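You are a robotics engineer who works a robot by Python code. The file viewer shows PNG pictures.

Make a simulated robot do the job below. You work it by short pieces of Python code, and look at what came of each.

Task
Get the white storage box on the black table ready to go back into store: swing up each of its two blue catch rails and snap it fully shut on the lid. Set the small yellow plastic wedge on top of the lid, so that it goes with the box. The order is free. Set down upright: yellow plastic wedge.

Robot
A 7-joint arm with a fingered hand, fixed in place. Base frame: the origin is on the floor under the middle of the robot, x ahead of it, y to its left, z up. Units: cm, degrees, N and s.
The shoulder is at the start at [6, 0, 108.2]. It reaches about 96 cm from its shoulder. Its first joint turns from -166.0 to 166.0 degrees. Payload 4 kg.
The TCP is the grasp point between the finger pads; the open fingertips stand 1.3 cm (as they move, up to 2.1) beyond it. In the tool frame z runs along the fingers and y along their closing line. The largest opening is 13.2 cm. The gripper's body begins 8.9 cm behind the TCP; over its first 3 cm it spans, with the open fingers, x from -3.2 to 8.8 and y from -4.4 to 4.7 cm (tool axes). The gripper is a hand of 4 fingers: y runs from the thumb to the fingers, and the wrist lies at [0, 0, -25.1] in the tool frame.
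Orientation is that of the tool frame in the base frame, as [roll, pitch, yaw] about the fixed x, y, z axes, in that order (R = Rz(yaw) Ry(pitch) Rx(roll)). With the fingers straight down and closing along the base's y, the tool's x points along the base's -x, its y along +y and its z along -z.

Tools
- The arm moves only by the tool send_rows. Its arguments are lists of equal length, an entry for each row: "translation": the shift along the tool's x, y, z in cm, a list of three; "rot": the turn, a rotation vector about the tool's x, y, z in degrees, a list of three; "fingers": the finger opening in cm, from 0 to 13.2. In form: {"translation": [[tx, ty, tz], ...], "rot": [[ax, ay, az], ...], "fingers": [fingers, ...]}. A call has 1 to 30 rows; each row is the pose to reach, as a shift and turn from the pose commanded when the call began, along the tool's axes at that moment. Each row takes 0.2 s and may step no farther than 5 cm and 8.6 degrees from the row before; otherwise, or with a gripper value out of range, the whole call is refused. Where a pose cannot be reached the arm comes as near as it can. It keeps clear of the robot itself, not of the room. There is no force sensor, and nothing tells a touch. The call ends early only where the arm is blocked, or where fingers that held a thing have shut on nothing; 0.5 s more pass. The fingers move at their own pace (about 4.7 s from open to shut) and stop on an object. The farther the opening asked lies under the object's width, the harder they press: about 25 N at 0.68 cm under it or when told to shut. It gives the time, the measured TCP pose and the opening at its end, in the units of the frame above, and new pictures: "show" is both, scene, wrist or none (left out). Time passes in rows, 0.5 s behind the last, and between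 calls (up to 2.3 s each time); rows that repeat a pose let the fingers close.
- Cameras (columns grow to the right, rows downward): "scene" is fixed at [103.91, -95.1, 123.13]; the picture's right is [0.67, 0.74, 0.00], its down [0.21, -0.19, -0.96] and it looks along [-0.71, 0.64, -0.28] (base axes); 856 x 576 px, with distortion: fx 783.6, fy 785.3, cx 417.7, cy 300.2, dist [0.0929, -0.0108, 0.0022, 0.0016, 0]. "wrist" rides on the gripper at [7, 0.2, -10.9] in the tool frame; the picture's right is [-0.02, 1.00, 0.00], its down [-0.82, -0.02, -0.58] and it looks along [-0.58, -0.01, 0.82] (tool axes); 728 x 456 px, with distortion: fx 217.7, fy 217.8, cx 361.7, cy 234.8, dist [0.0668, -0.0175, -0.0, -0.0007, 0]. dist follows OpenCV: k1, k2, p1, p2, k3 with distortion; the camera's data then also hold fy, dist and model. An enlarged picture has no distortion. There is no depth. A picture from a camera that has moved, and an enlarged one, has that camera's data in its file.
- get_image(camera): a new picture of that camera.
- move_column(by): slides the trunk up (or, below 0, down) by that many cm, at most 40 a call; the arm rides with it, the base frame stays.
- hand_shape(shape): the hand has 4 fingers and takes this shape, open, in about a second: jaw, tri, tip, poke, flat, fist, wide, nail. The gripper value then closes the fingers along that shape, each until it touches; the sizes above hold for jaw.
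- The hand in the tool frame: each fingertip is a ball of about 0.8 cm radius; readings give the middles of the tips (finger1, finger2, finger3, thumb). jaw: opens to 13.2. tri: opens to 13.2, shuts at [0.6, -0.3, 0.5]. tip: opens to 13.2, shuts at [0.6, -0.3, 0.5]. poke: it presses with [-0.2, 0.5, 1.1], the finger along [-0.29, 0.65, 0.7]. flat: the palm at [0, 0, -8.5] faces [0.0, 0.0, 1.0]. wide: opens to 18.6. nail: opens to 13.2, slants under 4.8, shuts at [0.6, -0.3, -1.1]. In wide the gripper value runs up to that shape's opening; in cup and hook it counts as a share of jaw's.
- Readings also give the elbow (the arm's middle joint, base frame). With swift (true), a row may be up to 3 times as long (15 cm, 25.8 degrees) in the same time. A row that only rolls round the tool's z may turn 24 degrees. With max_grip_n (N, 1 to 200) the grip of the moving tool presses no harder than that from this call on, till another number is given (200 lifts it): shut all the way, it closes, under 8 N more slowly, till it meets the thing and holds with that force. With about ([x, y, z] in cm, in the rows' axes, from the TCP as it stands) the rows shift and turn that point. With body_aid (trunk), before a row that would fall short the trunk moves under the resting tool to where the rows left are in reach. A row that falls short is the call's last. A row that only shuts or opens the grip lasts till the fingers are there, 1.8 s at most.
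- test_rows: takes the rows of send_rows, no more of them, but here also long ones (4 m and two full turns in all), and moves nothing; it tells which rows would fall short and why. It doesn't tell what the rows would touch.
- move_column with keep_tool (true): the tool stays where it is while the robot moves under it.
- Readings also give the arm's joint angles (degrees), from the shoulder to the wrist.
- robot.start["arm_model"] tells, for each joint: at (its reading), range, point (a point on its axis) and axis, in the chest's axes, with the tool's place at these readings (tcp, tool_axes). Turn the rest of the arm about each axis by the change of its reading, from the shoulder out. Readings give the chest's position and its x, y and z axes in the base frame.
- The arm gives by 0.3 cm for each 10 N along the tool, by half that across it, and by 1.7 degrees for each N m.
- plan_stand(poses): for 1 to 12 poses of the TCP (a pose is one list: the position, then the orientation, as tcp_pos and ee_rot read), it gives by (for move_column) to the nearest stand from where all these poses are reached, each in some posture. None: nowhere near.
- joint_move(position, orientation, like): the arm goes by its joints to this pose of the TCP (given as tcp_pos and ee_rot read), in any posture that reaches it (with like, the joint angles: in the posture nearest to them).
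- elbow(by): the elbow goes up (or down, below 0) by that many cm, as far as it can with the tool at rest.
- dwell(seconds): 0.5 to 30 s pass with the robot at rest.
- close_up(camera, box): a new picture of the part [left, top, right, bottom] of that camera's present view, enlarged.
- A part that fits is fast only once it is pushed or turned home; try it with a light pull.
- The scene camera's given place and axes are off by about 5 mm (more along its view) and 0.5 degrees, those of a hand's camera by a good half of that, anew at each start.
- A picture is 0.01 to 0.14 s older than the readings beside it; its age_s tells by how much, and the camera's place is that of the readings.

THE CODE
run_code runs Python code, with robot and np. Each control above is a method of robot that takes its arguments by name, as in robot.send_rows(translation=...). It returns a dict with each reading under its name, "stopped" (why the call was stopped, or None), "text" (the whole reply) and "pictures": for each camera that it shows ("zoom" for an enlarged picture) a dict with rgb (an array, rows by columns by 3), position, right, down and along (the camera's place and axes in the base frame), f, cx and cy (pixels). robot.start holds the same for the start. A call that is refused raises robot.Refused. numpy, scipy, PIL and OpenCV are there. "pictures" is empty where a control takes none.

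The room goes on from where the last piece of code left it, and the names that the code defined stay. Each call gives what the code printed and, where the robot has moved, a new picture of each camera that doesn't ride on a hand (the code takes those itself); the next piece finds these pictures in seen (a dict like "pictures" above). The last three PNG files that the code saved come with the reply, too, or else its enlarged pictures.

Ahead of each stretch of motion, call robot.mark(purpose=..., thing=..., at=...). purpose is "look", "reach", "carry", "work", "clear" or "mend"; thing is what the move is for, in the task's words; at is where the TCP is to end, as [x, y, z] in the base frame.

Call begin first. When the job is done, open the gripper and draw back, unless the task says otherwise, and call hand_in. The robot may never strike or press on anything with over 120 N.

Request:
begin()

```text
The code runs in /workdir/runs/start0.
time_s: 0.0
tcp_pos: [39.57, -28.64, 111.62]
ee_rot: [180.0, 0.0, 180.0]
finger_gap: 13.17
shape: jaw
fingertips: [[1.79, 7.36, 0.51], [-1.81, 7.41, 0.45], [-1.8, -7.38, 0.42], [1.74, -7.47, 0.53]]
joint angles: [39.1, 12.4, -1.7, 95.9, 0.4, 71.8, -130.9]
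elbow: [15.15, -7.54, 143.26]
trunk travel left (down, up): [-52.7, 6.3]
chest position: [0.01, -0.03, 108.21]
chest axes: [[1.0, 0.0003, -0.0001], [-0.0003, 1.0, 0.0], [0.0001, 0.0, 1.0]]
at 0 s; pictures: scene
```

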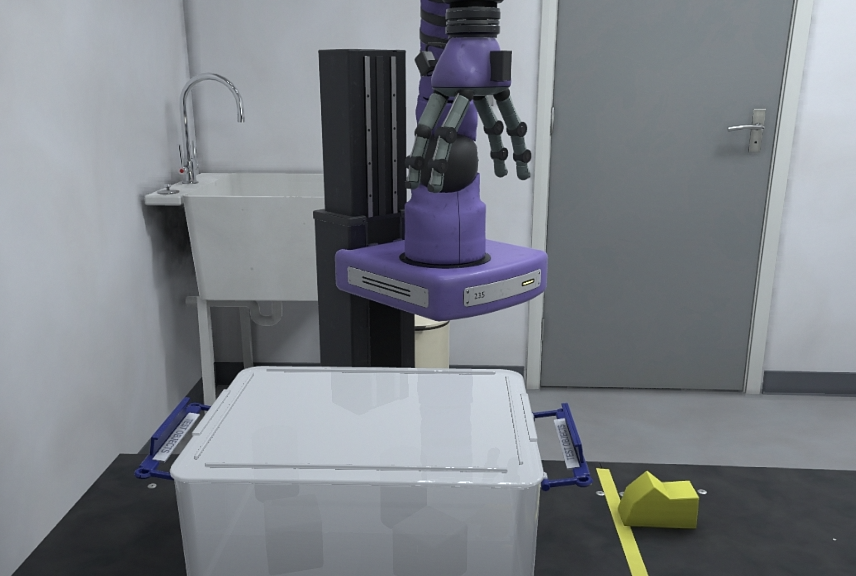

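```python
import json
from PIL import Image
print({k:v for k,v in robot.start.items() if k not in('pictures','text')})
def sv(p,name):
    Image.fromarray(p['rgb']).save(name)
r=robot.get_image(camera='wrist'); W0=r['pictures']['wrist']; 
print({k:v for k,v in W0.items() if k!='rgb'})
Image.fromarray(W0['rgb']).resize((1456,912),Image.LANCZOS).save('w0.png')
S0=robot.start['pictures']['scene']
print({k:v for k,v in S0.items() if k!='rgb'})
ZL=robot.close_up(camera='scene',box=[110,380,250,500])['pictures']['zoom'];sv(ZL,'zl.png')
ZR=robot.close_up(camera='scene',box=[490,385,630,505])['pictures']['zoom'];sv(ZR,'zr.png')
print({k:v for k,v in ZL.items() if k!='rgb'},ZL['rgb'].shape)
```

```text
{'stopped': None, 'time_s': 0.0, 'tcp_pos': [39.57, -28.64, 111.62], 'ee_rot': [180.0, 0.0, 180.0], 'finger_gap': 13.17, 'shape': 'jaw', 'fingertips': [[1.79, 7.36, 0.51], [-1.81, 7.41, 0.45], [-1.8, -7.38, 0.42], [1.74, -7.47, 0.53]], 'joint angles': [39.1, 12.4, -1.7, 95.9, 0.4, 71.8, -130.9], 'elbow': [15.15, -7.54, 143.26], 'trunk travel left (down, up)': [-52.7, 6.3], 'chest position': [0.01, -0.03, 108.21], 'chest axes': [[1.0, 0.0003, -0.0001], [-0.0003, 1.0, 0.0], [0.0001, 0.0, 1.0]], 'arm_model': {'at': [39.09, 12.38, -1.67, 95.86, 0.38, 71.75, -130.85], 'range': [[-164.0, 164.0], [-84.0, 118.0], [-147.0, 147.0], [2.0, 147.0], [-164.0, 164.0], [-115.0, 115.0], [-172.0, 172.0]], 'point': [[5.99, 0.0, -16.54], [5.98, 0.0, 0.02], [7.83, -1.5, 10.85], [14.91, -7.39, 35.32], [23.41, -14.71, 35.57], [39.55, -28.66, 28.54], [39.56, -28.66, 21.54]], 'axis': [[0.0001, 0.0, -1.0], [0.6305, 0.7762, 0.0001], [0.1663, -0.1352, 0.9768], [0.6523, 0.7579, -0.0062], [0.7186, -0.6211, -0.3129], [0.6539, 0.7566, 0.0001], [0.0003, -0.0001, -1.0]], 'slides': [False, False, False, False, False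, False, False], 'tcp': [39.56, -28.66, 3.41], 'tool_axes': [[-1.0, -0.0002, -0.0003], [-0.0002, 1.0, -0.0001], [0.0003, -0.0001, -1.0]]}}
{'position': array([ 32.71, -28.47, 122.42]), 'right': array([2.520e-02, 9.997e-01, 1.000e-04]), 'down': array([ 0.8164, -0.0206,  0.5772]), 'along': array([ 0.577 , -0.0144, -0.8166]), 'f': 217.7, 'cx': 361.7, 'cy': 234.8, 'fy': 217.8, 'dist': array([ 0.0668, -0.0175, -0.    , -0.0007,  0.    ]), 'model': 'radial', 'age_s': 0.021}
{'position': array([103.91, -95.1 , 123.13]), 'right': array([0.6675, 0.7446, 0.    ]), 'down': array([ 0.2092, -0.1876, -0.9597]), 'along': array([-0.7146,  0.6406, -0.281 ]), 'f': 783.6, 'cx': 417.7, 'cy': 300.2, 'fy': 785.3, 'dist': array([ 0.0929, -0.0108,  0.0022,  0.0016,  0.    ]), 'model': 'radial', 'age_s': 0.03}
{'position': array([103.91, -95.1 , 123.13]), 'right': array([0.6675, 0.7446, 0.    ]), 'down': array([ 0.2092, -0.1876, -0.9597]), 'along': array([-0.7146,  0.6406, -0.281 ]), 'f': 3789.2, 'cx': 1563.8, 'cy': -378.6, 'age_s': 0.03} (575, 856, 3)
at 0 s; pictures: w0.png, zl.png, zr.png
```

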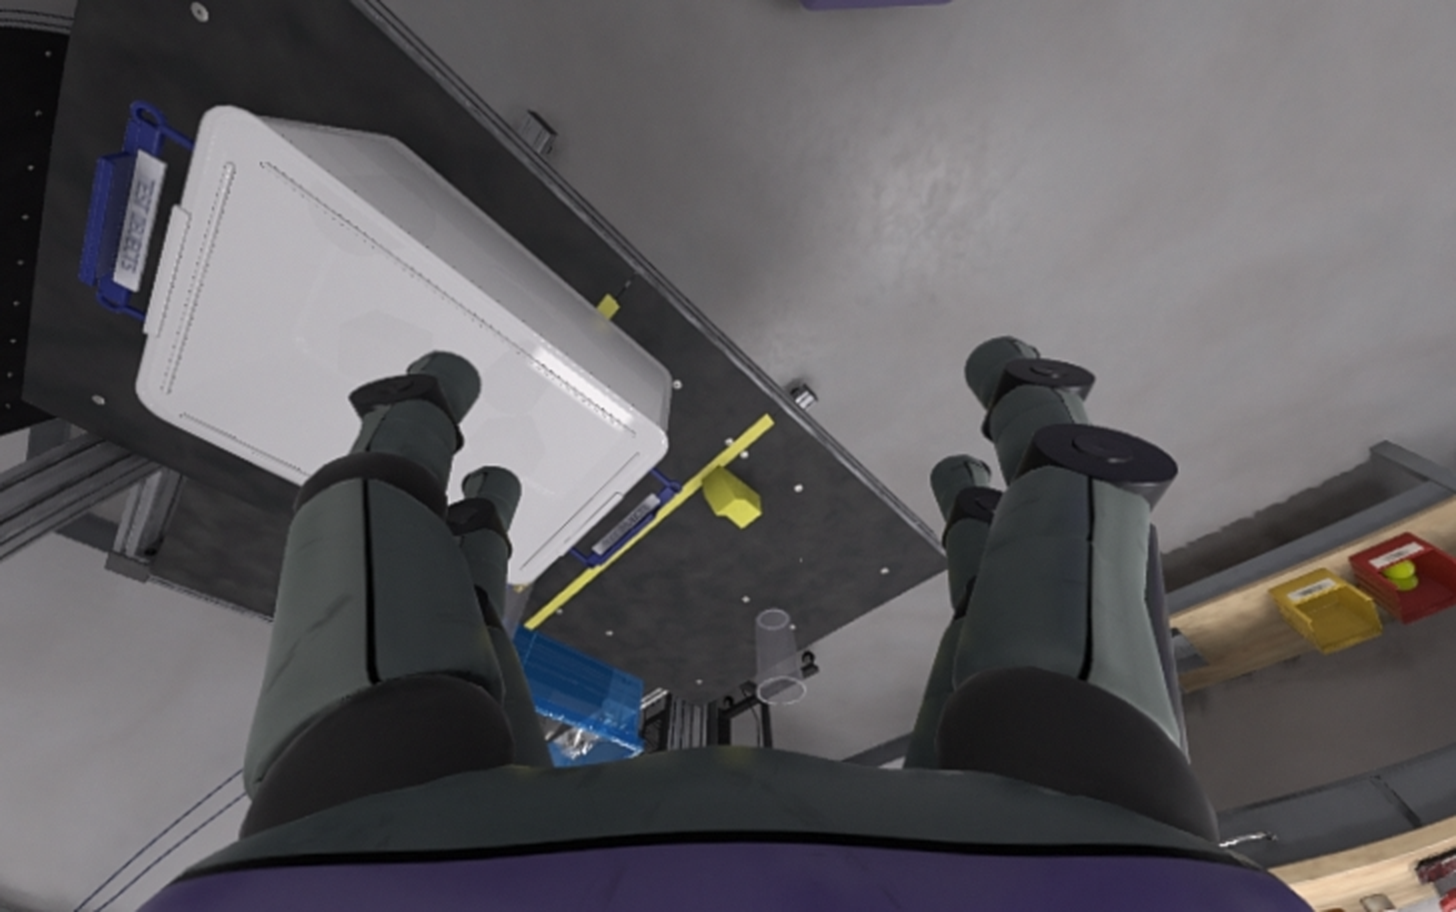

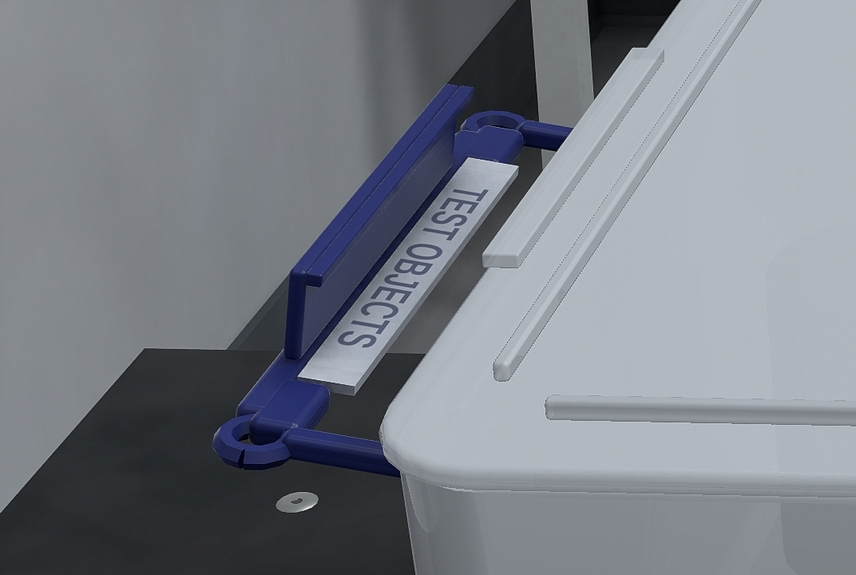

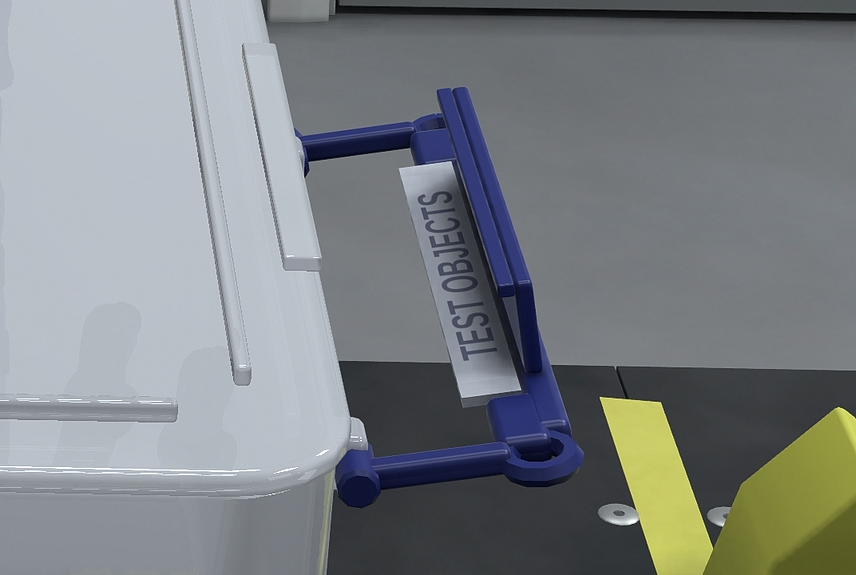

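```python
ZW=robot.close_up(camera='scene',box=[590,450,730,545])['pictures']['zoom'];sv(ZW,'zw.png')
WL=robot.close_up(camera='wrist',box=[10,35,190,225])['pictures']['zoom'];sv(WL,'wl.png')
WR=robot.close_up(camera='wrist',box=[240,195,410,305])['pictures']['zoom'];sv(WR,'wr.png')
for p in (ZW,WL,WR): print({k:v for k,v in p.items() if k!='rgb'},p['rgb'].shape)
```

```text
{'position': array([103.91, -95.1 , 123.13]), 'right': array([0.6675, 0.7446, 0.    ]), 'down': array([ 0.2092, -0.1876, -0.9597]), 'along': array([-0.7146,  0.6406, -0.281 ]), 'f': 4787.9, 'cx': -1025.5, 'cy': -894.2, 'age_s': 0.03} (575, 856, 3)
{'position': array([ 32.71, -28.47, 122.42]), 'right': array([2.520e-02, 9.997e-01, 1.000e-04]), 'down': array([ 0.8164, -0.0206,  0.5772]), 'along': array([ 0.577 , -0.0144, -0.8166]), 'f': 537.9, 'cx': 982.9, 'cy': 476.0, 'age_s': 0.021} (453, 728, 3)
{'position': array([ 32.71, -28.47, 122.42]), 'right': array([2.520e-02, 9.997e-01, 1.000e-04]), 'down': array([ 0.8164, -0.0206,  0.5772]), 'along': array([ 0.577 , -0.0144, -0.8166]), 'f': 903.5, 'cx': 511.7, 'cy': 164.4, 'age_s': 0.021} (453, 728, 3)
at 0 s; pictures: zw.png, wl.png, wr.png
```

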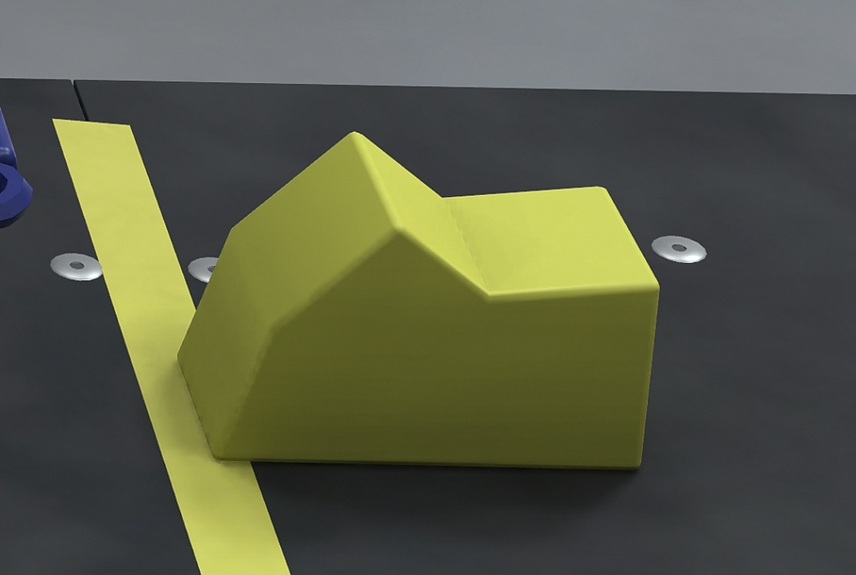

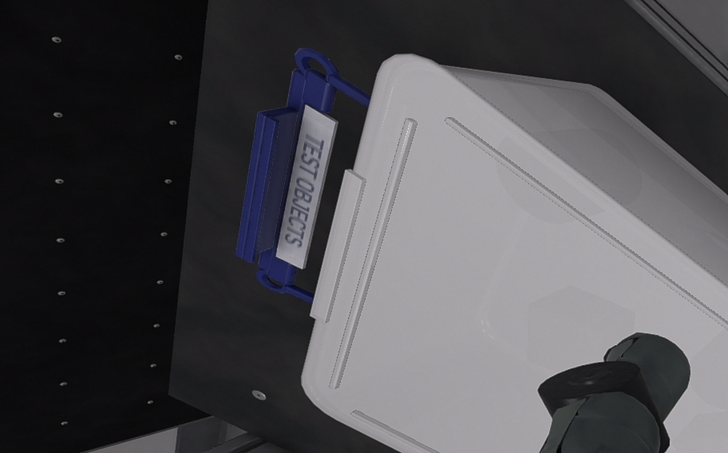

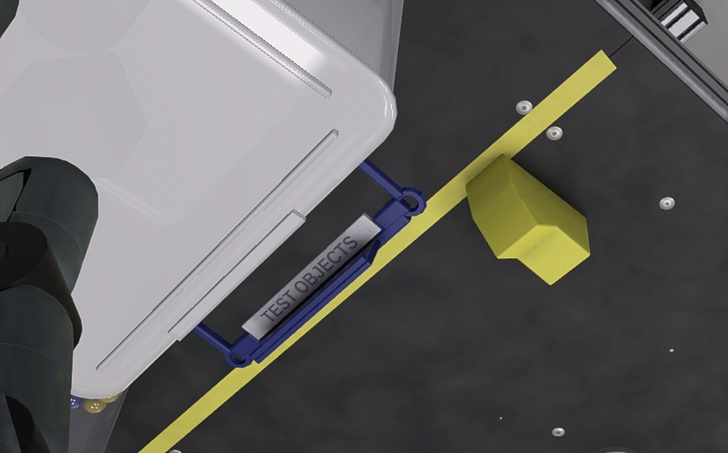

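```python
WL2=robot.close_up(camera='wrist',box=[25,45,145,125])['pictures']['zoom'];sv(WL2,'wl.png')
WL3=robot.close_up(camera='wrist',box=[25,125,145,215])['pictures']['zoom'];sv(WL3,'wl3.png')
WR2=robot.close_up(camera='wrist',box=[275,222,395,297])['pictures']['zoom'];sv(WR2,'wr.png')
for p in (WL2,WL3,WR2): print({k:v for k,v in p.items() if k in('f','cx','cy')},p['rgb'].shape)
```

```text
{'f': 1272.1, 'cx': 1894.7, 'cy': 1055.8} (453, 728, 3)
{'f': 1153.5, 'cx': 1746.9, 'cy': 551.6} (453, 728, 3)
{'f': 1322.7, 'cx': 523.5, 'cy': 77.7} (453, 728, 3)
at 0 s; pictures: wl.png, wl3.png, wr.png
```

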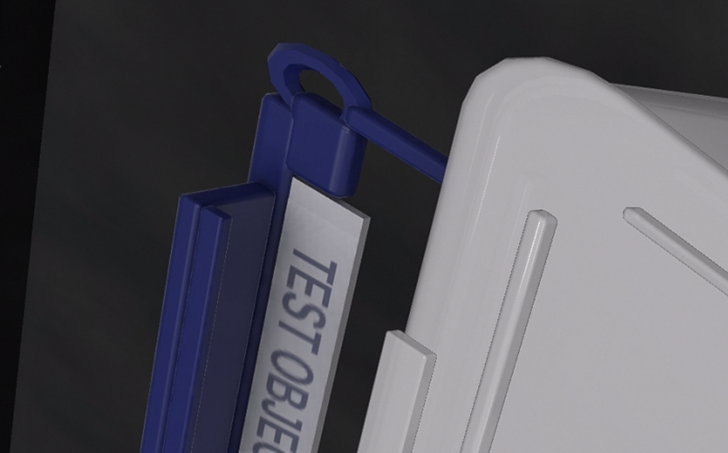

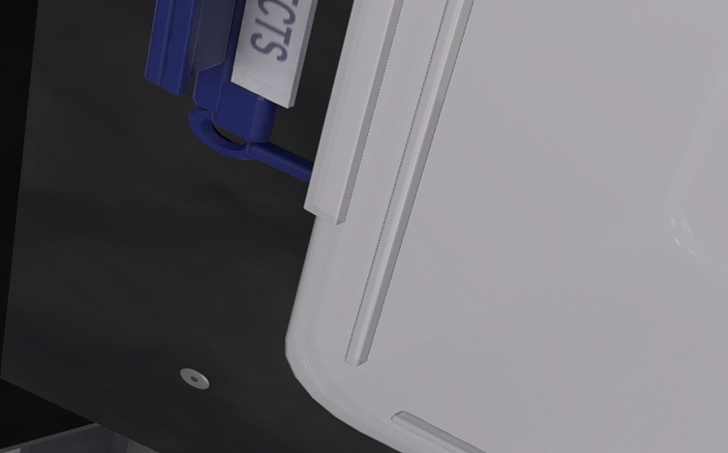

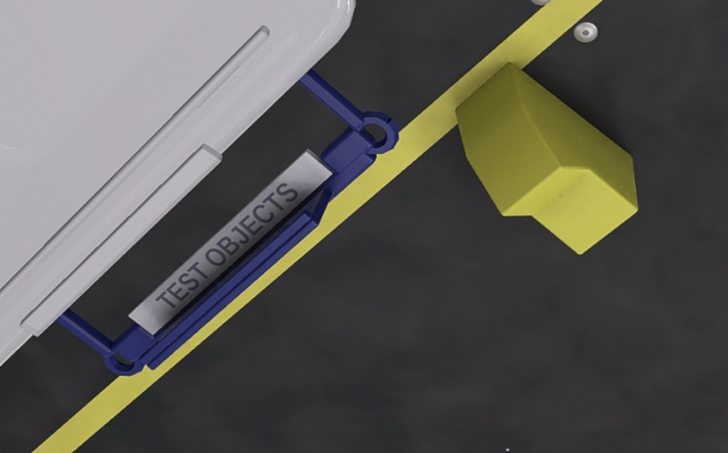

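```python
import cv2
from scipy.spatial.transform import Rotation as Rot
np.set_printoptions(precision=2,suppress=True,linewidth=150)
def Kof(p): return np.array([[p['f'],0,p['cx']],[0,p.get('fy',p['f']),p['cy']],[0,0,1.]])
def Rof(p): return np.array([p['right'],p['down'],p['along']],float).T
def ray(p,uv):
    K=Kof(p)
    if 'dist' in p:
        n=cv2.undistortPoints(np.array([[uv]],float),K,np.array(p['dist'],float))[0,0]
    else: n=np.array([(uv[0]-p['cx'])/p['f'],(uv[1]-p['cy'])/p['f']])
    d=Rof(p)@np.array([n[0],n[1],1]); return np.array(p['position'],float),d/np.linalg.norm(d)
def tri(*obs):
    A=np.zeros((3,3));b=np.zeros(3);rs=[ray(p,uv) for p,uv in obs]
    for o,d in rs:
        M=np.eye(3)-np.outer(d,d);A+=M;b+=M@o
    X=np.linalg.solve(A,b)
    return X,max(np.linalg.norm(np.cross(X-o,d)) for o,d in rs)
def onz(p,uv,z):
    o,d=ray(p,uv);return o+d*(z-o[2])/d[2]
def proj(p,X):
    X=np.atleast_2d(np.array(X,float));c=(X-np.array(p['position']))@Rof(p)
    dist=np.array(p.get('dist',np.zeros(5)),float)
    return cv2.projectPoints(c,np.zeros(3),np.zeros(3),Kof(p),dist)[0][:,0]
F={
'L label far-in':((ZL,(518,167)),(WL2,(367,218))),
'L label far-out':((ZL,(467,158)),(WL2,(293,178))),
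'L label near-in':((ZL,(354,386)),(WL3,(289,107))),
'L label near-out':((ZL,(299,376)),(WL3,(232,80))),
'L ring far':((ZL,(493,122)),(WL2,(319,80))),
'L ring near':((ZL,(252,436)),(WL3,(222,133))),
'L ledge far out':((ZL,(634,48)),(WL2,(388,333))),
'L ledge far in':((ZL,(664,50)),(WL2,(431,356))),
'L ledge near out':((ZL,(483,255)),(WL3,(304,208))),
'L ledge near in':((ZL,(518,256)),(WL3,(338,223))),
'L hook top far out':((ZL,(448,84)),(WL2,(181,196))),
'L lip far in':((ZL,(474,87)),(WL2,(226,217))),
'L hook top near out':((ZL,(290,272)),(WL3,(145,80))),
'L lip near in':((ZL,(322,277)),(WL3,(180,95))),
'L rib near':((ZL,(501,366)),(WL3,(354,362))),
'rib front left':((ZL,(547,402)),(WL3,(396,416))),
'R label far-in':((ZR,(400,168)),(WR2,(307,151))),
'R label far-out':((ZR,(451,162)),(WR2,(332,174))),
'R label near-in':((ZR,(461,398)),(WR2,(129,316))),
'R label near-out':((ZR,(520,390)),(WR2,(153,335))),
'R ring far':((ZR,(439,122)),(WR2,(377,133))),
'R ring near':((ZR,(543,451)),(WR2,(124,360))),
'R ledge far out':((ZR,(275,44)),(WR2,(220,158))),
'R ledge far in':((ZR,(243,44)),(WR2,(203,146))),
'R ledge near out':((ZR,(320,259)),(WR2,(35,337))),
'R ledge near in':((ZR,(284,259)),(WR2,(20,325))),
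'R hook top far out':((ZR,(467,88)),(WR2,(318,225))),
'R hook top near out':((ZR,(532,282)),(WR2,(153,370))),
'w peak far':((ZW,(355,131)),(WR2,(561,166))),
'w peak near':((ZW,(399,229)),(WR2,(503,215))),
'w end top far':((ZW,(604,187)),(WR2,(637,210))),
'w end top near':((ZW,(659,286)),(WR2,(581,254))),
'w valley far':((ZW,(443,197)),(WR2,(587,169))),
'w valley near':((ZW,(489,295)),(WR2,(531,215))),
'w toe far':((ZW,(177,357)),(WR2,(510,61))),
'w toe near':((ZW,(215,459)),(WR2,(456,110))),
'tape end l':((ZW,(53,119)),(WR,(601,50))),
'tape end r':((ZW,(130,125)),(WR,(616,67))),
'screw1':((ZW,(76,266)),(WR,(524,107))),
'screw3':((ZW,(679,248)),(WR,(667,203))),
}
P={}
for k,o in F.items():
    X,e=tri(*o);P[k]=X;print(k.ljust(22),X,round(e,2))
```

```text
L label far-in         [ 33.02 -61.89  89.01] 0.1
L label far-out        [ 32.29 -62.7   89.24] 0.13
L label near-in        [ 40.17 -68.96  89.11] 0.17
L label near-out       [ 39.4  -69.71  89.3 ] 0.19
L ring far             [ 30.61 -61.2   89.03] 0.05
L ring near            [ 40.81 -71.26  89.16] 0.19
L ledge far out        [ 35.   -60.    91.87] 0.12
L ledge far in         [ 35.43 -59.5   91.8 ] 0.09
L ledge near out       [ 42.1  -67.06  91.92] 0.18
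L ledge near in        [ 42.53 -66.55  91.87] 0.15
L hook top far out     [ 32.57 -63.13  91.19] 0.16
L lip far in           [ 32.92 -62.68  91.08] 0.11
L hook top near out    [ 38.96 -69.49  91.24] 0.19
L lip near in          [ 39.36 -69.05  91.13] 0.19
L rib near             [ 46.54 -68.93  91.98] 0.17
rib front left         [ 48.3  -68.96  91.98] 0.17
R label far-in         [ 58.77 -36.09  89.25] 0.08
R label far-out        [ 59.55 -35.37  89.44] 0.1
R label near-in        [ 65.91 -43.22  89.31] 0.09
R label near-out       [ 66.67 -42.46  89.51] 0.09
R ring far             [ 58.   -33.79  89.36] 0.1
R ring near            [ 68.14 -43.8   89.34] 0.05
R ledge far out        [ 56.84 -38.04  91.99] 0.05
R ledge far in         [ 56.37 -38.49  91.97] 0.07
R ledge near out       [ 64.04 -45.22  92.08] 0.06
R ledge near in        [ 63.53 -45.61  92.02] 0.07
R hook top far out     [ 60.03 -35.63  91.35] 0.1
R hook top near out    [ 66.4  -41.96  91.42] 0.07
w peak far             [ 64.61 -27.88  83.07] 0.07
w peak near            [ 66.98 -30.2   83.08] 0.11
w end top far          [ 67.68 -24.85  82.16] 0.09
w end top near         [ 70.01 -27.11  82.13] 0.11
w valley far           [ 65.77 -26.83  81.89] 0.05
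w valley near          [ 68.07 -29.11  81.89] 0.09
w toe far              [ 62.74 -29.83  78.63] 0.09
w toe near             [ 65.09 -32.13  78.67] 0.1
tape end l             [ 56.09 -24.25  78.59] 0.1
tape end r             [ 57.19 -23.37  78.58] 0.07
screw1                 [ 59.65 -28.5   78.57] 0.08
screw3                 [ 66.67 -19.88  78.66] 0.09
at 0 s; pictures: none, as the robot has not moved
```

```python
Lc=np.mean([P[k] for k in P if k.startswith('L ledge')],0);Rc=np.mean([P[k] for k in P if k.startswith('R ledge')],0)
C=(Lc+Rc)/2;C[2]=0
U=Rc-Lc;U[2]=0;U/=np.linalg.norm(U);Z=np.array([0,0,1.]);V=np.cross(Z,U)  # V toward robot
print(C,U,V,np.degrees(np.arctan2(U[1],U[0])))
B=np.array([U,V,Z]).T
def tb(X): return (np.array(X)-C)@B
def fb(x): return C+np.array(x,float)@B.T
for k in P: print(k.ljust(22),tb(P[k]))
def onv(p,uv,v):
    o,d=ray(p,uv);o=tb(o);d=d@B;return o+d*(v-o[1])/d[1]
print('cam',tb(S0['position']))
for v in (-7.2,-7.7,-8): print('hinge',v,onv(ZR,(358,488),v))
print('arm',onv(ZR,(375,473),-7.15),onv(ZR,(505,458),-7.15))
print('L arm',onv(ZL,(385,460),-7.15),onv(ZL,(290,443),-7.15))
ZR3=robot.close_up(camera='scene',box=[525,435,605,495])['pictures']['zoom'];sv(ZR3,'a.png')
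ZL3=robot.close_up(camera='scene',box=[128,425,208,485])['pictures']['zoom'];sv(ZL3,'b.png')
ZR4=robot.close_up(camera='scene',box=[510,385,590,445])['pictures']['zoom'];sv(ZR4,'c.png')
```

```text
[ 49.48 -52.56   0.  ] [0.71 0.71 0.  ] [-0.71  0.71  0.  ] 45.008638773248734
L label far-in         [-18.23   5.05  89.01]
L label far-out        [-19.33   4.99  89.24]
L label near-in        [-18.18  -5.01  89.11]
L label near-out       [-19.25  -5.    89.3 ]
L ring far             [-19.46   7.24  89.03]
L ring near            [-19.36  -7.08  89.16]
L ledge far out        [-15.5    4.98  91.87]
L ledge far in         [-14.85   5.03  91.8 ]
L ledge near out       [-15.47  -5.04  91.92]
L ledge near in        [-14.81  -4.98  91.87]
L hook top far out     [-19.43   4.49  91.19]
L lip far in           [-18.87   4.56  91.08]
L hook top near out    [-19.42  -4.53  91.24]
L lip near in          [-18.82  -4.5   91.13]
L rib near             [-13.66  -9.49  91.98]
rib front left         [-12.43 -10.76  91.98]
R label far-in         [18.21  5.07 89.25]
R label far-out        [19.28  5.03 89.44]
R label near-in        [18.22 -5.02 89.31]
R label near-out       [19.29 -5.02 89.51]
R ring far             [19.3   7.25 89.36]
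R ring near            [19.39 -7.   89.34]
R ledge far out        [15.47  5.06 91.99]
R ledge far in         [14.83  5.07 91.97]
R ledge near out       [15.48 -5.11 92.08]
R ledge near in        [14.85 -5.03 92.02]
R hook top far out     [19.43  4.51 91.35]
R hook top near out    [19.46 -4.47 91.42]
w peak far             [28.15  6.75 83.07]
w peak near            [28.18  3.43 83.08]
w end top far          [32.46  6.72 82.16]
w end top near         [32.51  3.48 82.13]
w valley far           [29.71  6.67 81.89]
w valley near          [29.73  3.43 81.89]
w toe far              [25.45  6.7  78.63]
w toe near             [25.48  3.41 78.67]
tape end l             [24.69 15.34 78.59]
tape end r             [26.1  15.18 78.58]
screw1                 [24.2   9.82 78.57]
screw3                 [35.27 10.94 78.66]
cam [  8.4  -68.57 123.13]
hinge -7.2 [16.06 -7.2  88.59]
hinge -7.7 [16.   -7.7  88.87]
hinge -8 [15.96 -8.   89.04]
arm [16.36 -7.15 88.87] [18.65 -7.15 89.24]
L arm [-16.71  -7.15  88.66] [-18.47  -7.15  88.96]
at 0 s; pictures: a.png, b.png, c.png
```

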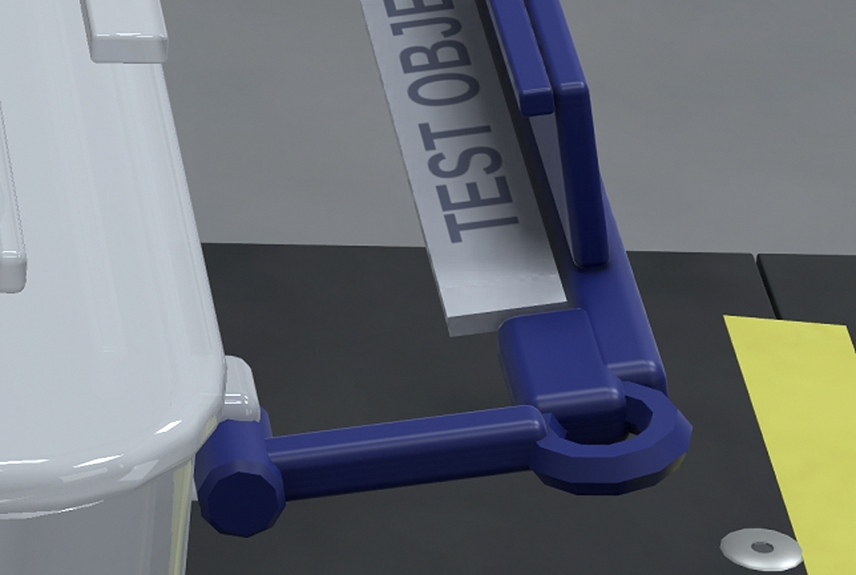

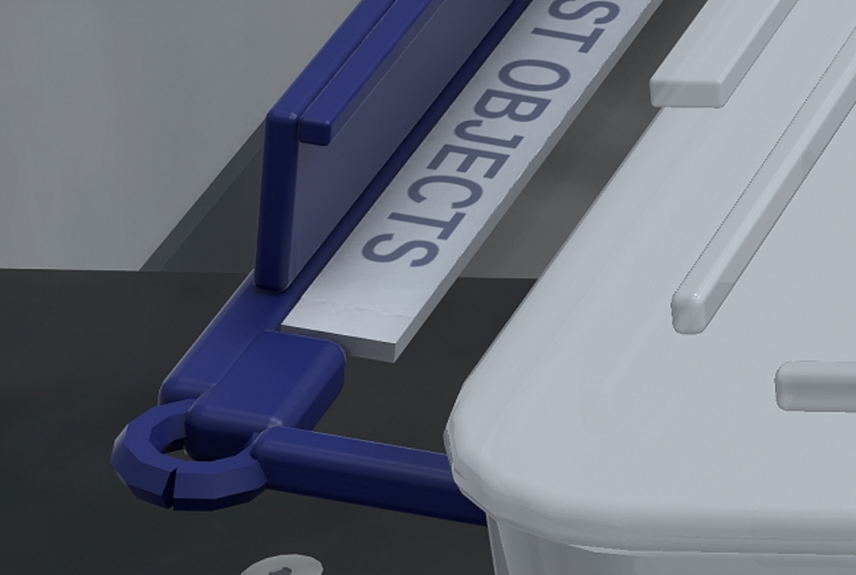

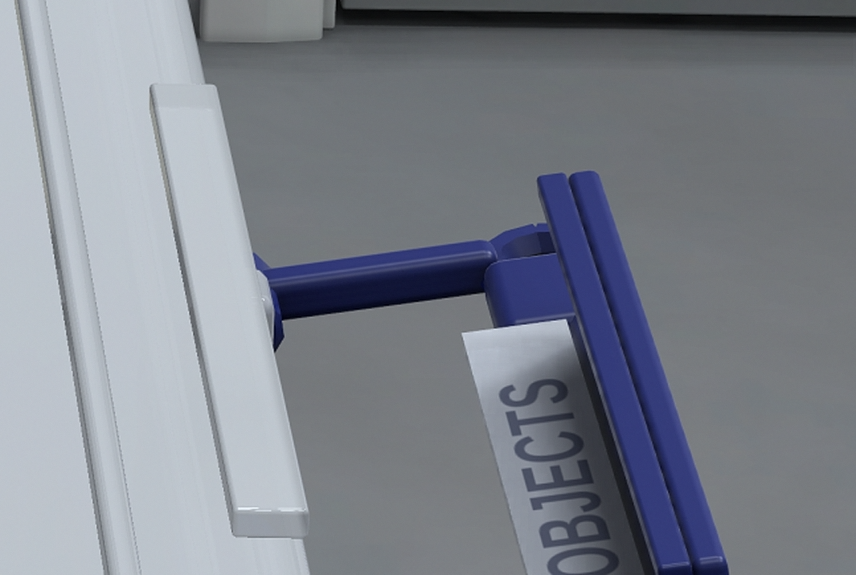

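```python
ZH=robot.close_up(camera='scene',box=[350,40,590,202])['pictures']['zoom'];sv(ZH,'a.png')
AM=robot.start['arm_model']
q0=np.array(AM['at']);PT=np.array(AM['point']);AX=np.array(AM['axis']);AX/=np.linalg.norm(AX,axis=1)[:,None];RG=np.array(AM['range'])
T0p=np.array(AM['tcp']);T0R=np.array(AM['tool_axes']).T
def fk(q,h=108.21,pts=False):
    R=np.eye(3);t=np.zeros(3);out=[]
    for i in range(7):
        out.append(R@PT[i]+t+[0,0,h])
        Ri=Rot.from_rotvec(AX[i]*np.radians(q[i]-q0[i])).as_matrix()
        t=t+R@(PT[i]-Ri@PT[i]);R=R@Ri
    if pts: return np.array(out)
    return R@T0p+t+[0,0,h],R@T0R
from scipy.optimize import least_squares
def ik(p,R,qs,h=108.21):
    def f(q):
        a,b=fk(q,h);return np.r_[a-p,30*Rot.from_matrix(b@R.T).as_rotvec(),0.002*(q-qs)]
    lo=RG[:,0].copy();lo[3]=14
    s=least_squares(f,np.clip(qs,lo+.1,RG[:,1]-.1),bounds=(lo,RG[:,1]))
    return s.x,np.linalg.norm(s.fun[:6])
print(fk(q0),tb([6,0,108.2]),tb(robot.start['tcp_pos']))
tp=np.array(robot.start['tcp_pos']);Rt=Rot.from_euler('xyz',robot.start['ee_rot'],degrees=True).as_matrix()
print(proj(ZH,tp+np.array(robot.start['fingertips'])@Rt.T))
print([m for m in dir(robot) if not m.startswith('_')])
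```

```text
(array([ 39.56, -28.66, 111.62]), array([[-1., -0.,  0.],
       [-0.,  1., -0.],
       [-0., -0., -1.]])) [  6.43  67.91 108.2 ] [  9.91  23.92 111.62]
[[552.72 460.43]
 [632.9  468.22]
 [315.72 507.7 ]
 [236.44 499.83]]
['Refused', 'start']
at 0 s; pictures: a.png
```

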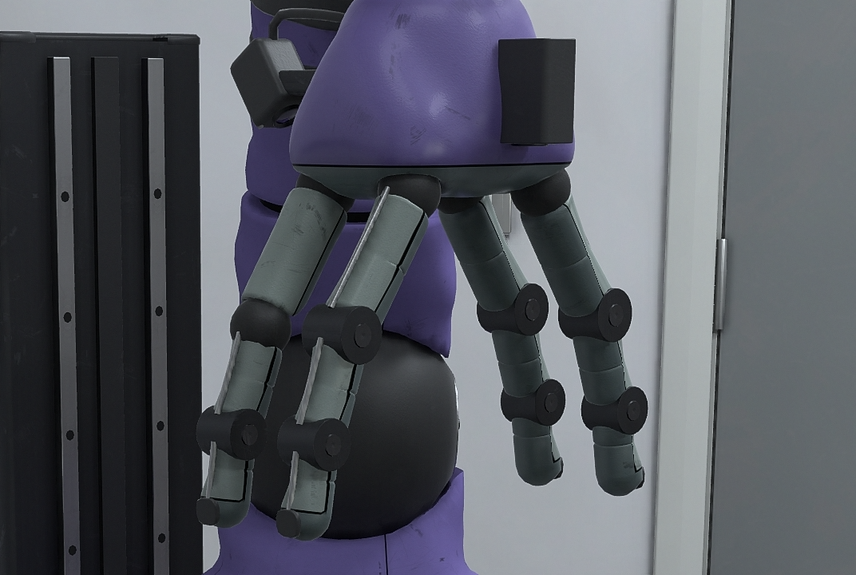

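```python
robot.mark(purpose='reach',thing='blue catch rail',at=[round(float(x),1) for x in fb([-23,1,88])])
r=robot.hand_shape(shape='poke');print(r['text'])
ZH=robot.close_up(camera='scene',box=[370,70,570,205])['pictures']['zoom'];sv(ZH,'a.png')
WH=robot.get_image(camera='wrist')['pictures']['wrist'];Image.fromarray(WH['rgb']).resize((1456,912),Image.LANCZOS).save('w0.png')
print(proj(ZH,tp+np.array(r['fingertips'])@Rt.T))
```

```text
time_s: 1.6
tcp_pos: [39.57, -28.65, 111.62]
ee_rot: [180.0, 0.0, 180.0]
finger_gap: 0.0
shape: poke
fingertips: [[1.8, 1.2, -2.84], [-1.82, 0.87, -2.97], [-1.76, -0.92, -3.03], [0.07, -0.06, 0.43]]
joint angles: [39.1, 12.4, -1.7, 95.9, 0.4, 71.8, -130.9]
elbow: [15.15, -7.54, 143.26]
trunk travel left (down, up): [-52.7, 6.3]
chest position: [0.01, -0.03, 108.21]
chest axes: [[1.0, 0.0003, -0.0001], [-0.0003, 1.0, 0.0], [0.0001, 0.0, 1.0]]
[[430.38 322.1 ]
 [518.48 327.32]
 [470.54 329.13]
 [441.07 450.9 ]]
at 2 s; pictures: scene, a.png, w0.png
```

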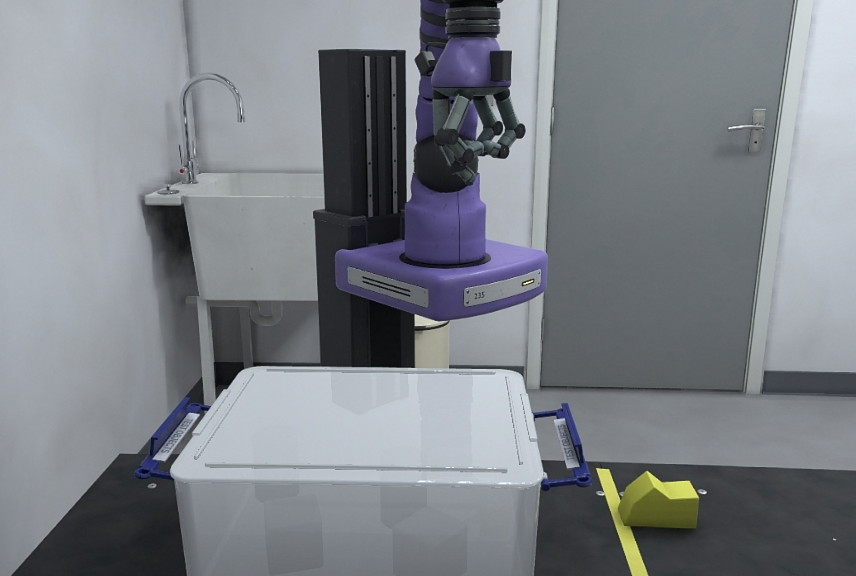

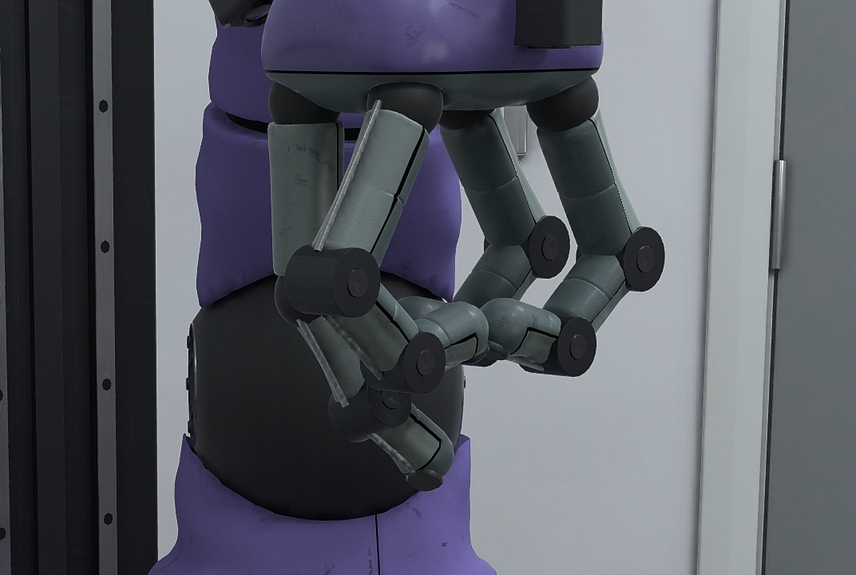

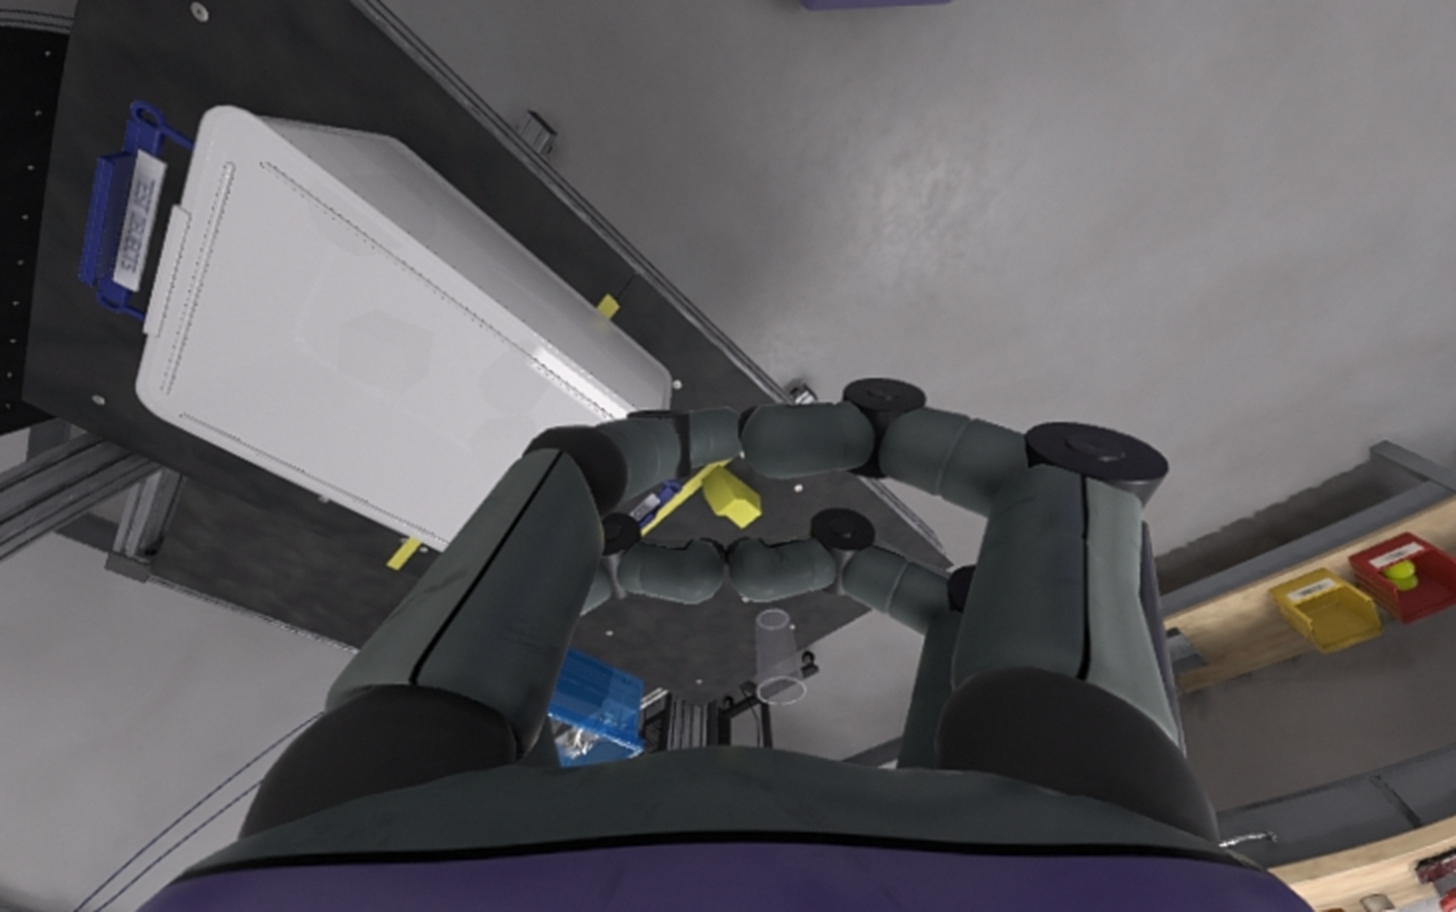

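```python
print('table corners',tb(onz(S0,(120,453),78.6)),tb(onz(S0,(13,575),78.6)),tb(onz(W0,(11,200),78.6)),tb(onz(W0,(39,0),78.6)))
bw=tb(onz(S0,(650,389),0));print('back wall',bw,'corner',onv(S0,(190,100),bw[1]))
for z in (78.6,40,0): print('breadboard',tb(onz(W0,(34,17),z)),proj(S0,onz(W0,(34,17),z)),tb(onz(W0,(0,14),z)))
print('cup',tb(onz(W0,(386,310),78.6)))
# hand model (poke)
def chain(ps,rs,n=6):
    o=[]
    for a,b,r in zip(ps[:-1],ps[1:],rs):
        for t in np.linspace(0,1,n): o.append(np.r_[np.array(a)*(1-t)+np.array(b)*t,r])
    return o
TIP=np.array([0.07,-0.06,0.43])
thumb=np.array(chain([(0.68,-1.43,-1.04),(1.5,-3.2,-3.8),(1.8,-3.1,-9)],[0.9,1.1]))
oth=[]
for sx,sy in((1,1),(-1,1),(-1,-1)):
    oth+=chain([(1.8*sx,1*sy,-2.9),(1.8*sx,3.1*sy,-2.4),(1.8*sx,5.7*sy,-4.6),(1.8*sx,3.1*sy,-9)],[1,1.1,1.1])
oth+=[[0,0,-13,5],[7,0,-11.5,2.5],[0,0,-18,4.5],[0,0,-25,5.5]]
oth=np.array(oth,float)
def dbox(p,lo,hi):
    d=np.maximum(np.array(lo)-p,p-np.array(hi));return np.linalg.norm(np.maximum(d,0),axis=1)+np.minimum(d.max(1),0)
HZ={-1:88.65,1:88.8};HU=16.0
def railpt(s,th,r,n,v):
    t=np.radians(th);return np.array([s*(HU+r*np.cos(t)-n*np.sin(t)),v,HZ[s]+r*np.sin(t)+n*np.cos(t)])
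def clear(s,th,ball,Rb,S):
    p=ball+(S[:,:3]-TIP)@Rb.T;t=np.radians(th)
    a=s*p[:,0]-HU;b=p[:,2]-HZ[s];q=np.c_[a*np.cos(t)+b*np.sin(t),p[:,1],-a*np.sin(t)+b*np.cos(t)]
    d=np.minimum(dbox(q,[2.2,-7.9,-.25],[3.9,7.9,.25]),dbox(q,[3.3,-4.5,0],[3.85,4.5,2]))
    d=np.minimum(d,dbox(p,[-15.6,-12.5,78],[15.6,12.5,92]))
    e=np.minimum(dbox(p,[25.4,3.4,78],[32.5,6.8,83.1]),p[:,2]-78.6)
    return (d-S[:,3]).min(),(e-S[:,3]).min()
def ori(s,az,el,roll):
    # az: turn of the finger direction from 'inward' toward -V ; el: below level; roll 0: tool y up
    a,e=np.radians([az,el]);z=np.array([-s*np.cos(a)*np.cos(e),-np.sin(a)*np.cos(e),-np.sin(e)])
    y=Z-z*z[2];y/=np.linalg.norm(y);x=np.cross(y,z)
    return np.array([x,y,z]).T@Rot.from_euler('z',roll,degrees=True).as_matrix()
for s in(-1,1):
  for az in ((35,45) if s<0 else (15,30)):
    for el in (25,35,45):
      for roll in (-60,-30,0,30):
        Rb=ori(s,az,el,roll)
        cl=np.array([clear(s,th,railpt(s,th,3.55,-1.05,1),Rb,oth) for th in (10,30,60,90)])
        ct=np.array([clear(s,th,railpt(s,th,3.55,-1.05,1),Rb,thumb)[0] for th in (10,90)])
        w=railpt(s,10,4.5,-1.5,1)-25.5*Rb[:,2]
        print(s,az,el,roll,cl[:,0],round(cl[:,1].min(),1),ct,'dist',round(np.linalg.norm(w-tb([6,0,108.2])),1),'distal',Rb@[-.29,.65,.7],'line',Rb@[-.18,.31,.93])
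```

```text
table corners [-32.16  16.21  78.6 ] [-31.84  -7.08  78.6 ] [-32.85 -37.67  78.6 ] [-32.47   4.58  78.6 ]
back wall [ 85.25 230.5    0.  ] corner [-92.87 230.5  111.69]
breadboard [-32.67   1.92  78.6 ] [[ 54.88 519.32]] [-37.47  -1.11  78.6 ]
breadboard [-66.02 -21.85  40.  ] [[-465.61 1113.87]] [-75.03 -27.54  40.  ]
breadboard [-100.57  -46.47    0.  ] [[-1165.08  1945.26]] [-113.96  -54.92    0.  ]
cup [52.67 -9.67 78.6 ]
-1 35 25 -60 [-1.15 -0.81 -0.33  0.12] 6.8 [1.35 1.92] dist 71.3 distal [ 0.96 -0.16  0.23] line [ 0.9  -0.41 -0.11]
-1 35 25 -30 [-1.06 -0.22  0.77  1.22] 7.1 [1.27 1.6 ] dist 71.3 distal [ 0.81 -0.47  0.35] line [ 0.81 -0.57 -0.07]
-1 35 25 0 [-0.24  0.7   1.33  1.78] 5.5 [0.88 1.12] dist 71.3 distal [ 0.58 -0.76  0.29] line [ 0.69 -0.71 -0.11]
-1 35 25 30 [0.48 1.34 1.95 2.4 ] 5.4 [0.24 0.6 ] dist 71.3 distal [ 0.33 -0.94  0.08] line [ 0.57 -0.78 -0.23]
-1 35 35 -60 [-0.76 -0.69 -0.09  0.37] 9.1 [1.21 1.96] dist 70.7 distal [ 0.98 -0.18  0.07] line [ 0.87 -0.39 -0.28]
-1 35 35 -30 [-1.11 -0.47  0.92  1.37] 8.2 [1.09 1.68] dist 70.7 distal [ 0.84 -0.5   0.18] line [ 0.79 -0.56 -0.24]
-1 35 35 0 [-0.46  0.48  1.43  1.88] 6.8 [0.66 1.18] dist 70.7 distal [ 0.61 -0.78  0.13] line [ 0.67 -0.69 -0.28]
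-1 35 35 30 [0.11 1.11 1.99 2.44] 6.7 [-0.02  0.6 ] dist 70.7 distal [ 0.34 -0.94 -0.06] line [ 0.53 -0.75 -0.39]
-1 35 45 -60 [-0.61 -0.45  0.1   0.64] 10.3 [1.07 1.96] dist 70.4 distal [ 0.98 -0.18 -0.09] line [ 0.82 -0.36 -0.44]
-1 35 45 -30 [-1.07 -0.56  0.87  1.51] 9.3 [0.92 1.71] dist 70.4 distal [ 0.86 -0.51  0.01] line [ 0.75 -0.52 -0.4 ]
-1 35 45 0 [-0.62  0.2   1.5   1.97] 8.1 [0.44 1.2 ] dist 70.4 distal [ 0.62 -0.79 -0.04] line [ 0.61 -0.65 -0.44]
-1 35 45 30 [-0.2   0.77  1.96  2.46] 8.0 [-0.27  0.57] dist 70.4 distal [ 0.32 -0.93 -0.2 ] line [ 0.46 -0.7  -0.53]
-1 45 25 -60 [-1.16 -1.11 -0.73 -0.18] 6.8 [1.27 1.83] dist 67.3 distal [ 0.92 -0.33  0.23] line [ 0.82 -0.56 -0.11]
-1 45 25 -30 [-1.04 -0.75  0.36  0.81] 7.1 [1.14 1.4 ] dist 67.3 distal [ 0.71 -0.61  0.35] line [ 0.7  -0.7  -0.07]
-1 45 25 0 [-0.58  0.4   1.    1.45] 5.5 [0.73 0.82] dist 67.3 distal [ 0.44 -0.85  0.29] line [ 0.56 -0.82 -0.11]
-1 45 25 30 [0.13 1.01 1.73 2.18] 5.4 [0.14 0.25] dist 67.3 distal [ 0.17 -0.98  0.08] line [ 0.43 -0.87 -0.23]
-1 45 35 -60 [-0.86 -0.74 -0.36  0.24] 9.1 [1.12 1.87] dist 67.1 distal [ 0.93 -0.34  0.07] line [ 0.79 -0.54 -0.28]
-1 45 35 -30 [-1.13 -0.73  0.6   1.05] 8.2 [0.93 1.47] dist 67.1 distal [ 0.74 -0.64  0.18] line [ 0.68 -0.68 -0.24]
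-1 45 35 0 [-0.72  0.2   1.19  1.66] 6.8 [0.47 0.88] dist 67.1 distal [ 0.46 -0.87  0.13] line [ 0.54 -0.79 -0.28]
-1 45 35 30 [-0.18  0.84  1.83  2.3 ] 6.7 [-0.22  0.25] dist 67.1 distal [ 0.17 -0.98 -0.06] line [ 0.39 -0.83 -0.39]
-1 45 45 -60 [-0.86 -0.68 -0.11  0.61] 10.3 [0.98 1.86] dist 67.3 distal [ 0.93 -0.34 -0.09] line [ 0.75 -0.49 -0.44]
-1 45 45 -30 [-1.18 -0.65  0.63  1.28] 9.3 [0.73 1.49] dist 67.3 distal [ 0.76 -0.65  0.01] line [ 0.64 -0.64 -0.4 ]
-1 45 45 0 [-0.85  0.01  1.32  1.84] 8.1 [0.2  0.89] dist 67.3 distal [ 0.47 -0.88 -0.04] line [ 0.49 -0.75 -0.44]
-1 45 45 30 [-0.35  0.59  1.86  2.38] 8.0 [-0.56  0.22] dist 67.3 distal [ 0.15 -0.97 -0.2 ] line [ 0.33 -0.77 -0.53]
1 15 25 -60 [0.26 0.56 1.01 1.4 ] 3.0 [0.99 1.45] dist 71.7 distal [-0.74 -0.63  0.23] line [-0.89 -0.42 -0.11]
1 15 25 -30 [0.8  1.44 1.86 2.06] 2.8 [1.38 1.76] dist 71.7 distal [-0.88 -0.31  0.35] line [-0.96 -0.26 -0.07]
1 15 25 0 [0.27 1.24 2.02 2.45] 1.2 [1.42 1.9 ] dist 71.7 distal [-0.95  0.04  0.29] line [-0.99 -0.08 -0.11]
1 15 25 30 [-0.01  0.81  1.46  1.91] 1.7 [1.13 1.86] dist 71.7 distal [-0.93  0.35  0.08] line [-0.97  0.06 -0.23]
1 15 35 -60 [0.1  0.49 0.94 1.37] 5.2 [0.82 1.51] dist 70.7 distal [-0.76 -0.64  0.07] line [-0.86 -0.42 -0.28]
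1 15 35 -30 [0.4  1.25 1.75 2.07] 3.9 [1.23 1.85] dist 70.7 distal [-0.93 -0.32  0.18] line [-0.93 -0.25 -0.24]
1 15 35 0 [0.03 0.81 1.94 2.39] 2.4 [1.29 1.98] dist 70.7 distal [-0.99  0.04  0.13] line [-0.95 -0.07 -0.28]
1 15 35 30 [-0.46  0.51  1.44  1.9 ] 2.7 [1.   1.87] dist 70.7 distal [-0.93  0.35 -0.06] line [-0.92  0.08 -0.39]
1 15 45 -60 [-0.02  0.4   0.9   1.35] 7.1 [0.65 1.5 ] dist 69.9 distal [-0.76 -0.64 -0.09] line [-0.8  -0.4  -0.44]
1 15 45 -30 [0.06 0.83 1.65 2.01] 5.0 [1.08 1.88] dist 69.9 distal [-0.94 -0.33  0.01] line [-0.88 -0.23 -0.4 ]
1 15 45 0 [-0.24  0.45  1.88  2.33] 3.8 [1.15 2.  ] dist 69.9 distal [-1.    0.03 -0.04] line [-0.89 -0.05 -0.44]
1 15 45 30 [-0.86  0.13  1.36  1.9 ] 3.8 [0.87 1.82] dist 69.9 distal [-0.91  0.35 -0.2 ] line [-0.84  0.1  -0.53]
1 30 25 -60 [-0.83 -0.46 -0.01  0.42] 2.4 [0.73 1.06] dist 65.8 distal [-0.55 -0.8   0.23] line [-0.75 -0.64 -0.11]
1 30 25 -30 [0.22 0.52 0.92 0.97] 3.6 [1.22 1.52] dist 65.8 distal [-0.77 -0.53  0.35] line [-0.86 -0.5  -0.07]
1 30 25 0 [-0.11  0.79  1.46  1.83] 1.3 [1.39 1.86] dist 65.8 distal [-0.93 -0.2   0.29] line [-0.93 -0.33 -0.11]
1 30 25 30 [-0.87 -0.    0.91  1.35] 1.0 [1.24 1.98] dist 65.8 distal [-0.99  0.09  0.08] line [-0.95 -0.19 -0.23]
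1 30 35 -60 [-0.73 -0.44  0.12  0.57] 4.7 [0.51 1.1 ] dist 65.3 distal [-0.57 -0.81  0.07] line [-0.72 -0.62 -0.28]
1 30 35 -30 [0.07 0.37 0.76 0.98] 4.5 [1.04 1.61] dist 65.3 distal [-0.81 -0.55  0.18] line [-0.84 -0.48 -0.24]
1 30 35 0 [-0.35  0.51  1.45  1.81] 2.5 [1.24 1.93] dist 65.3 distal [-0.96 -0.22  0.13] line [-0.9  -0.31 -0.28]
1 30 35 30 [-1.01 -0.27  1.    1.45] 2.3 [1.12 1.99] dist 65.3 distal [-0.99  0.09 -0.06] line [-0.9  -0.16 -0.39]
1 30 45 -60 [-0.78 -0.29  0.29  0.75] 6.7 [0.3 1.1] dist 65.2 distal [-0.57 -0.81 -0.09] line [-0.67 -0.59 -0.44]
1 30 45 -30 [-0.15  0.2   0.62  0.95] 5.5 [0.86 1.64] dist 65.2 distal [-0.83 -0.56  0.01] line [-0.79 -0.45 -0.4 ]
1 30 45 0 [-0.54  0.25  1.41  1.82] 3.8 [1.1  1.94] dist 65.2 distal [-0.97 -0.23 -0.04] line [-0.85 -0.28 -0.44]
1 30 45 30 [-0.99 -0.53  0.95  1.57] 3.6 [0.99 1.95] dist 65.2 distal [-0.97  0.1  -0.2 ] line [-0.83 -0.12 -0.53]
at 2 s; pictures: none, as the robot has not moved
```

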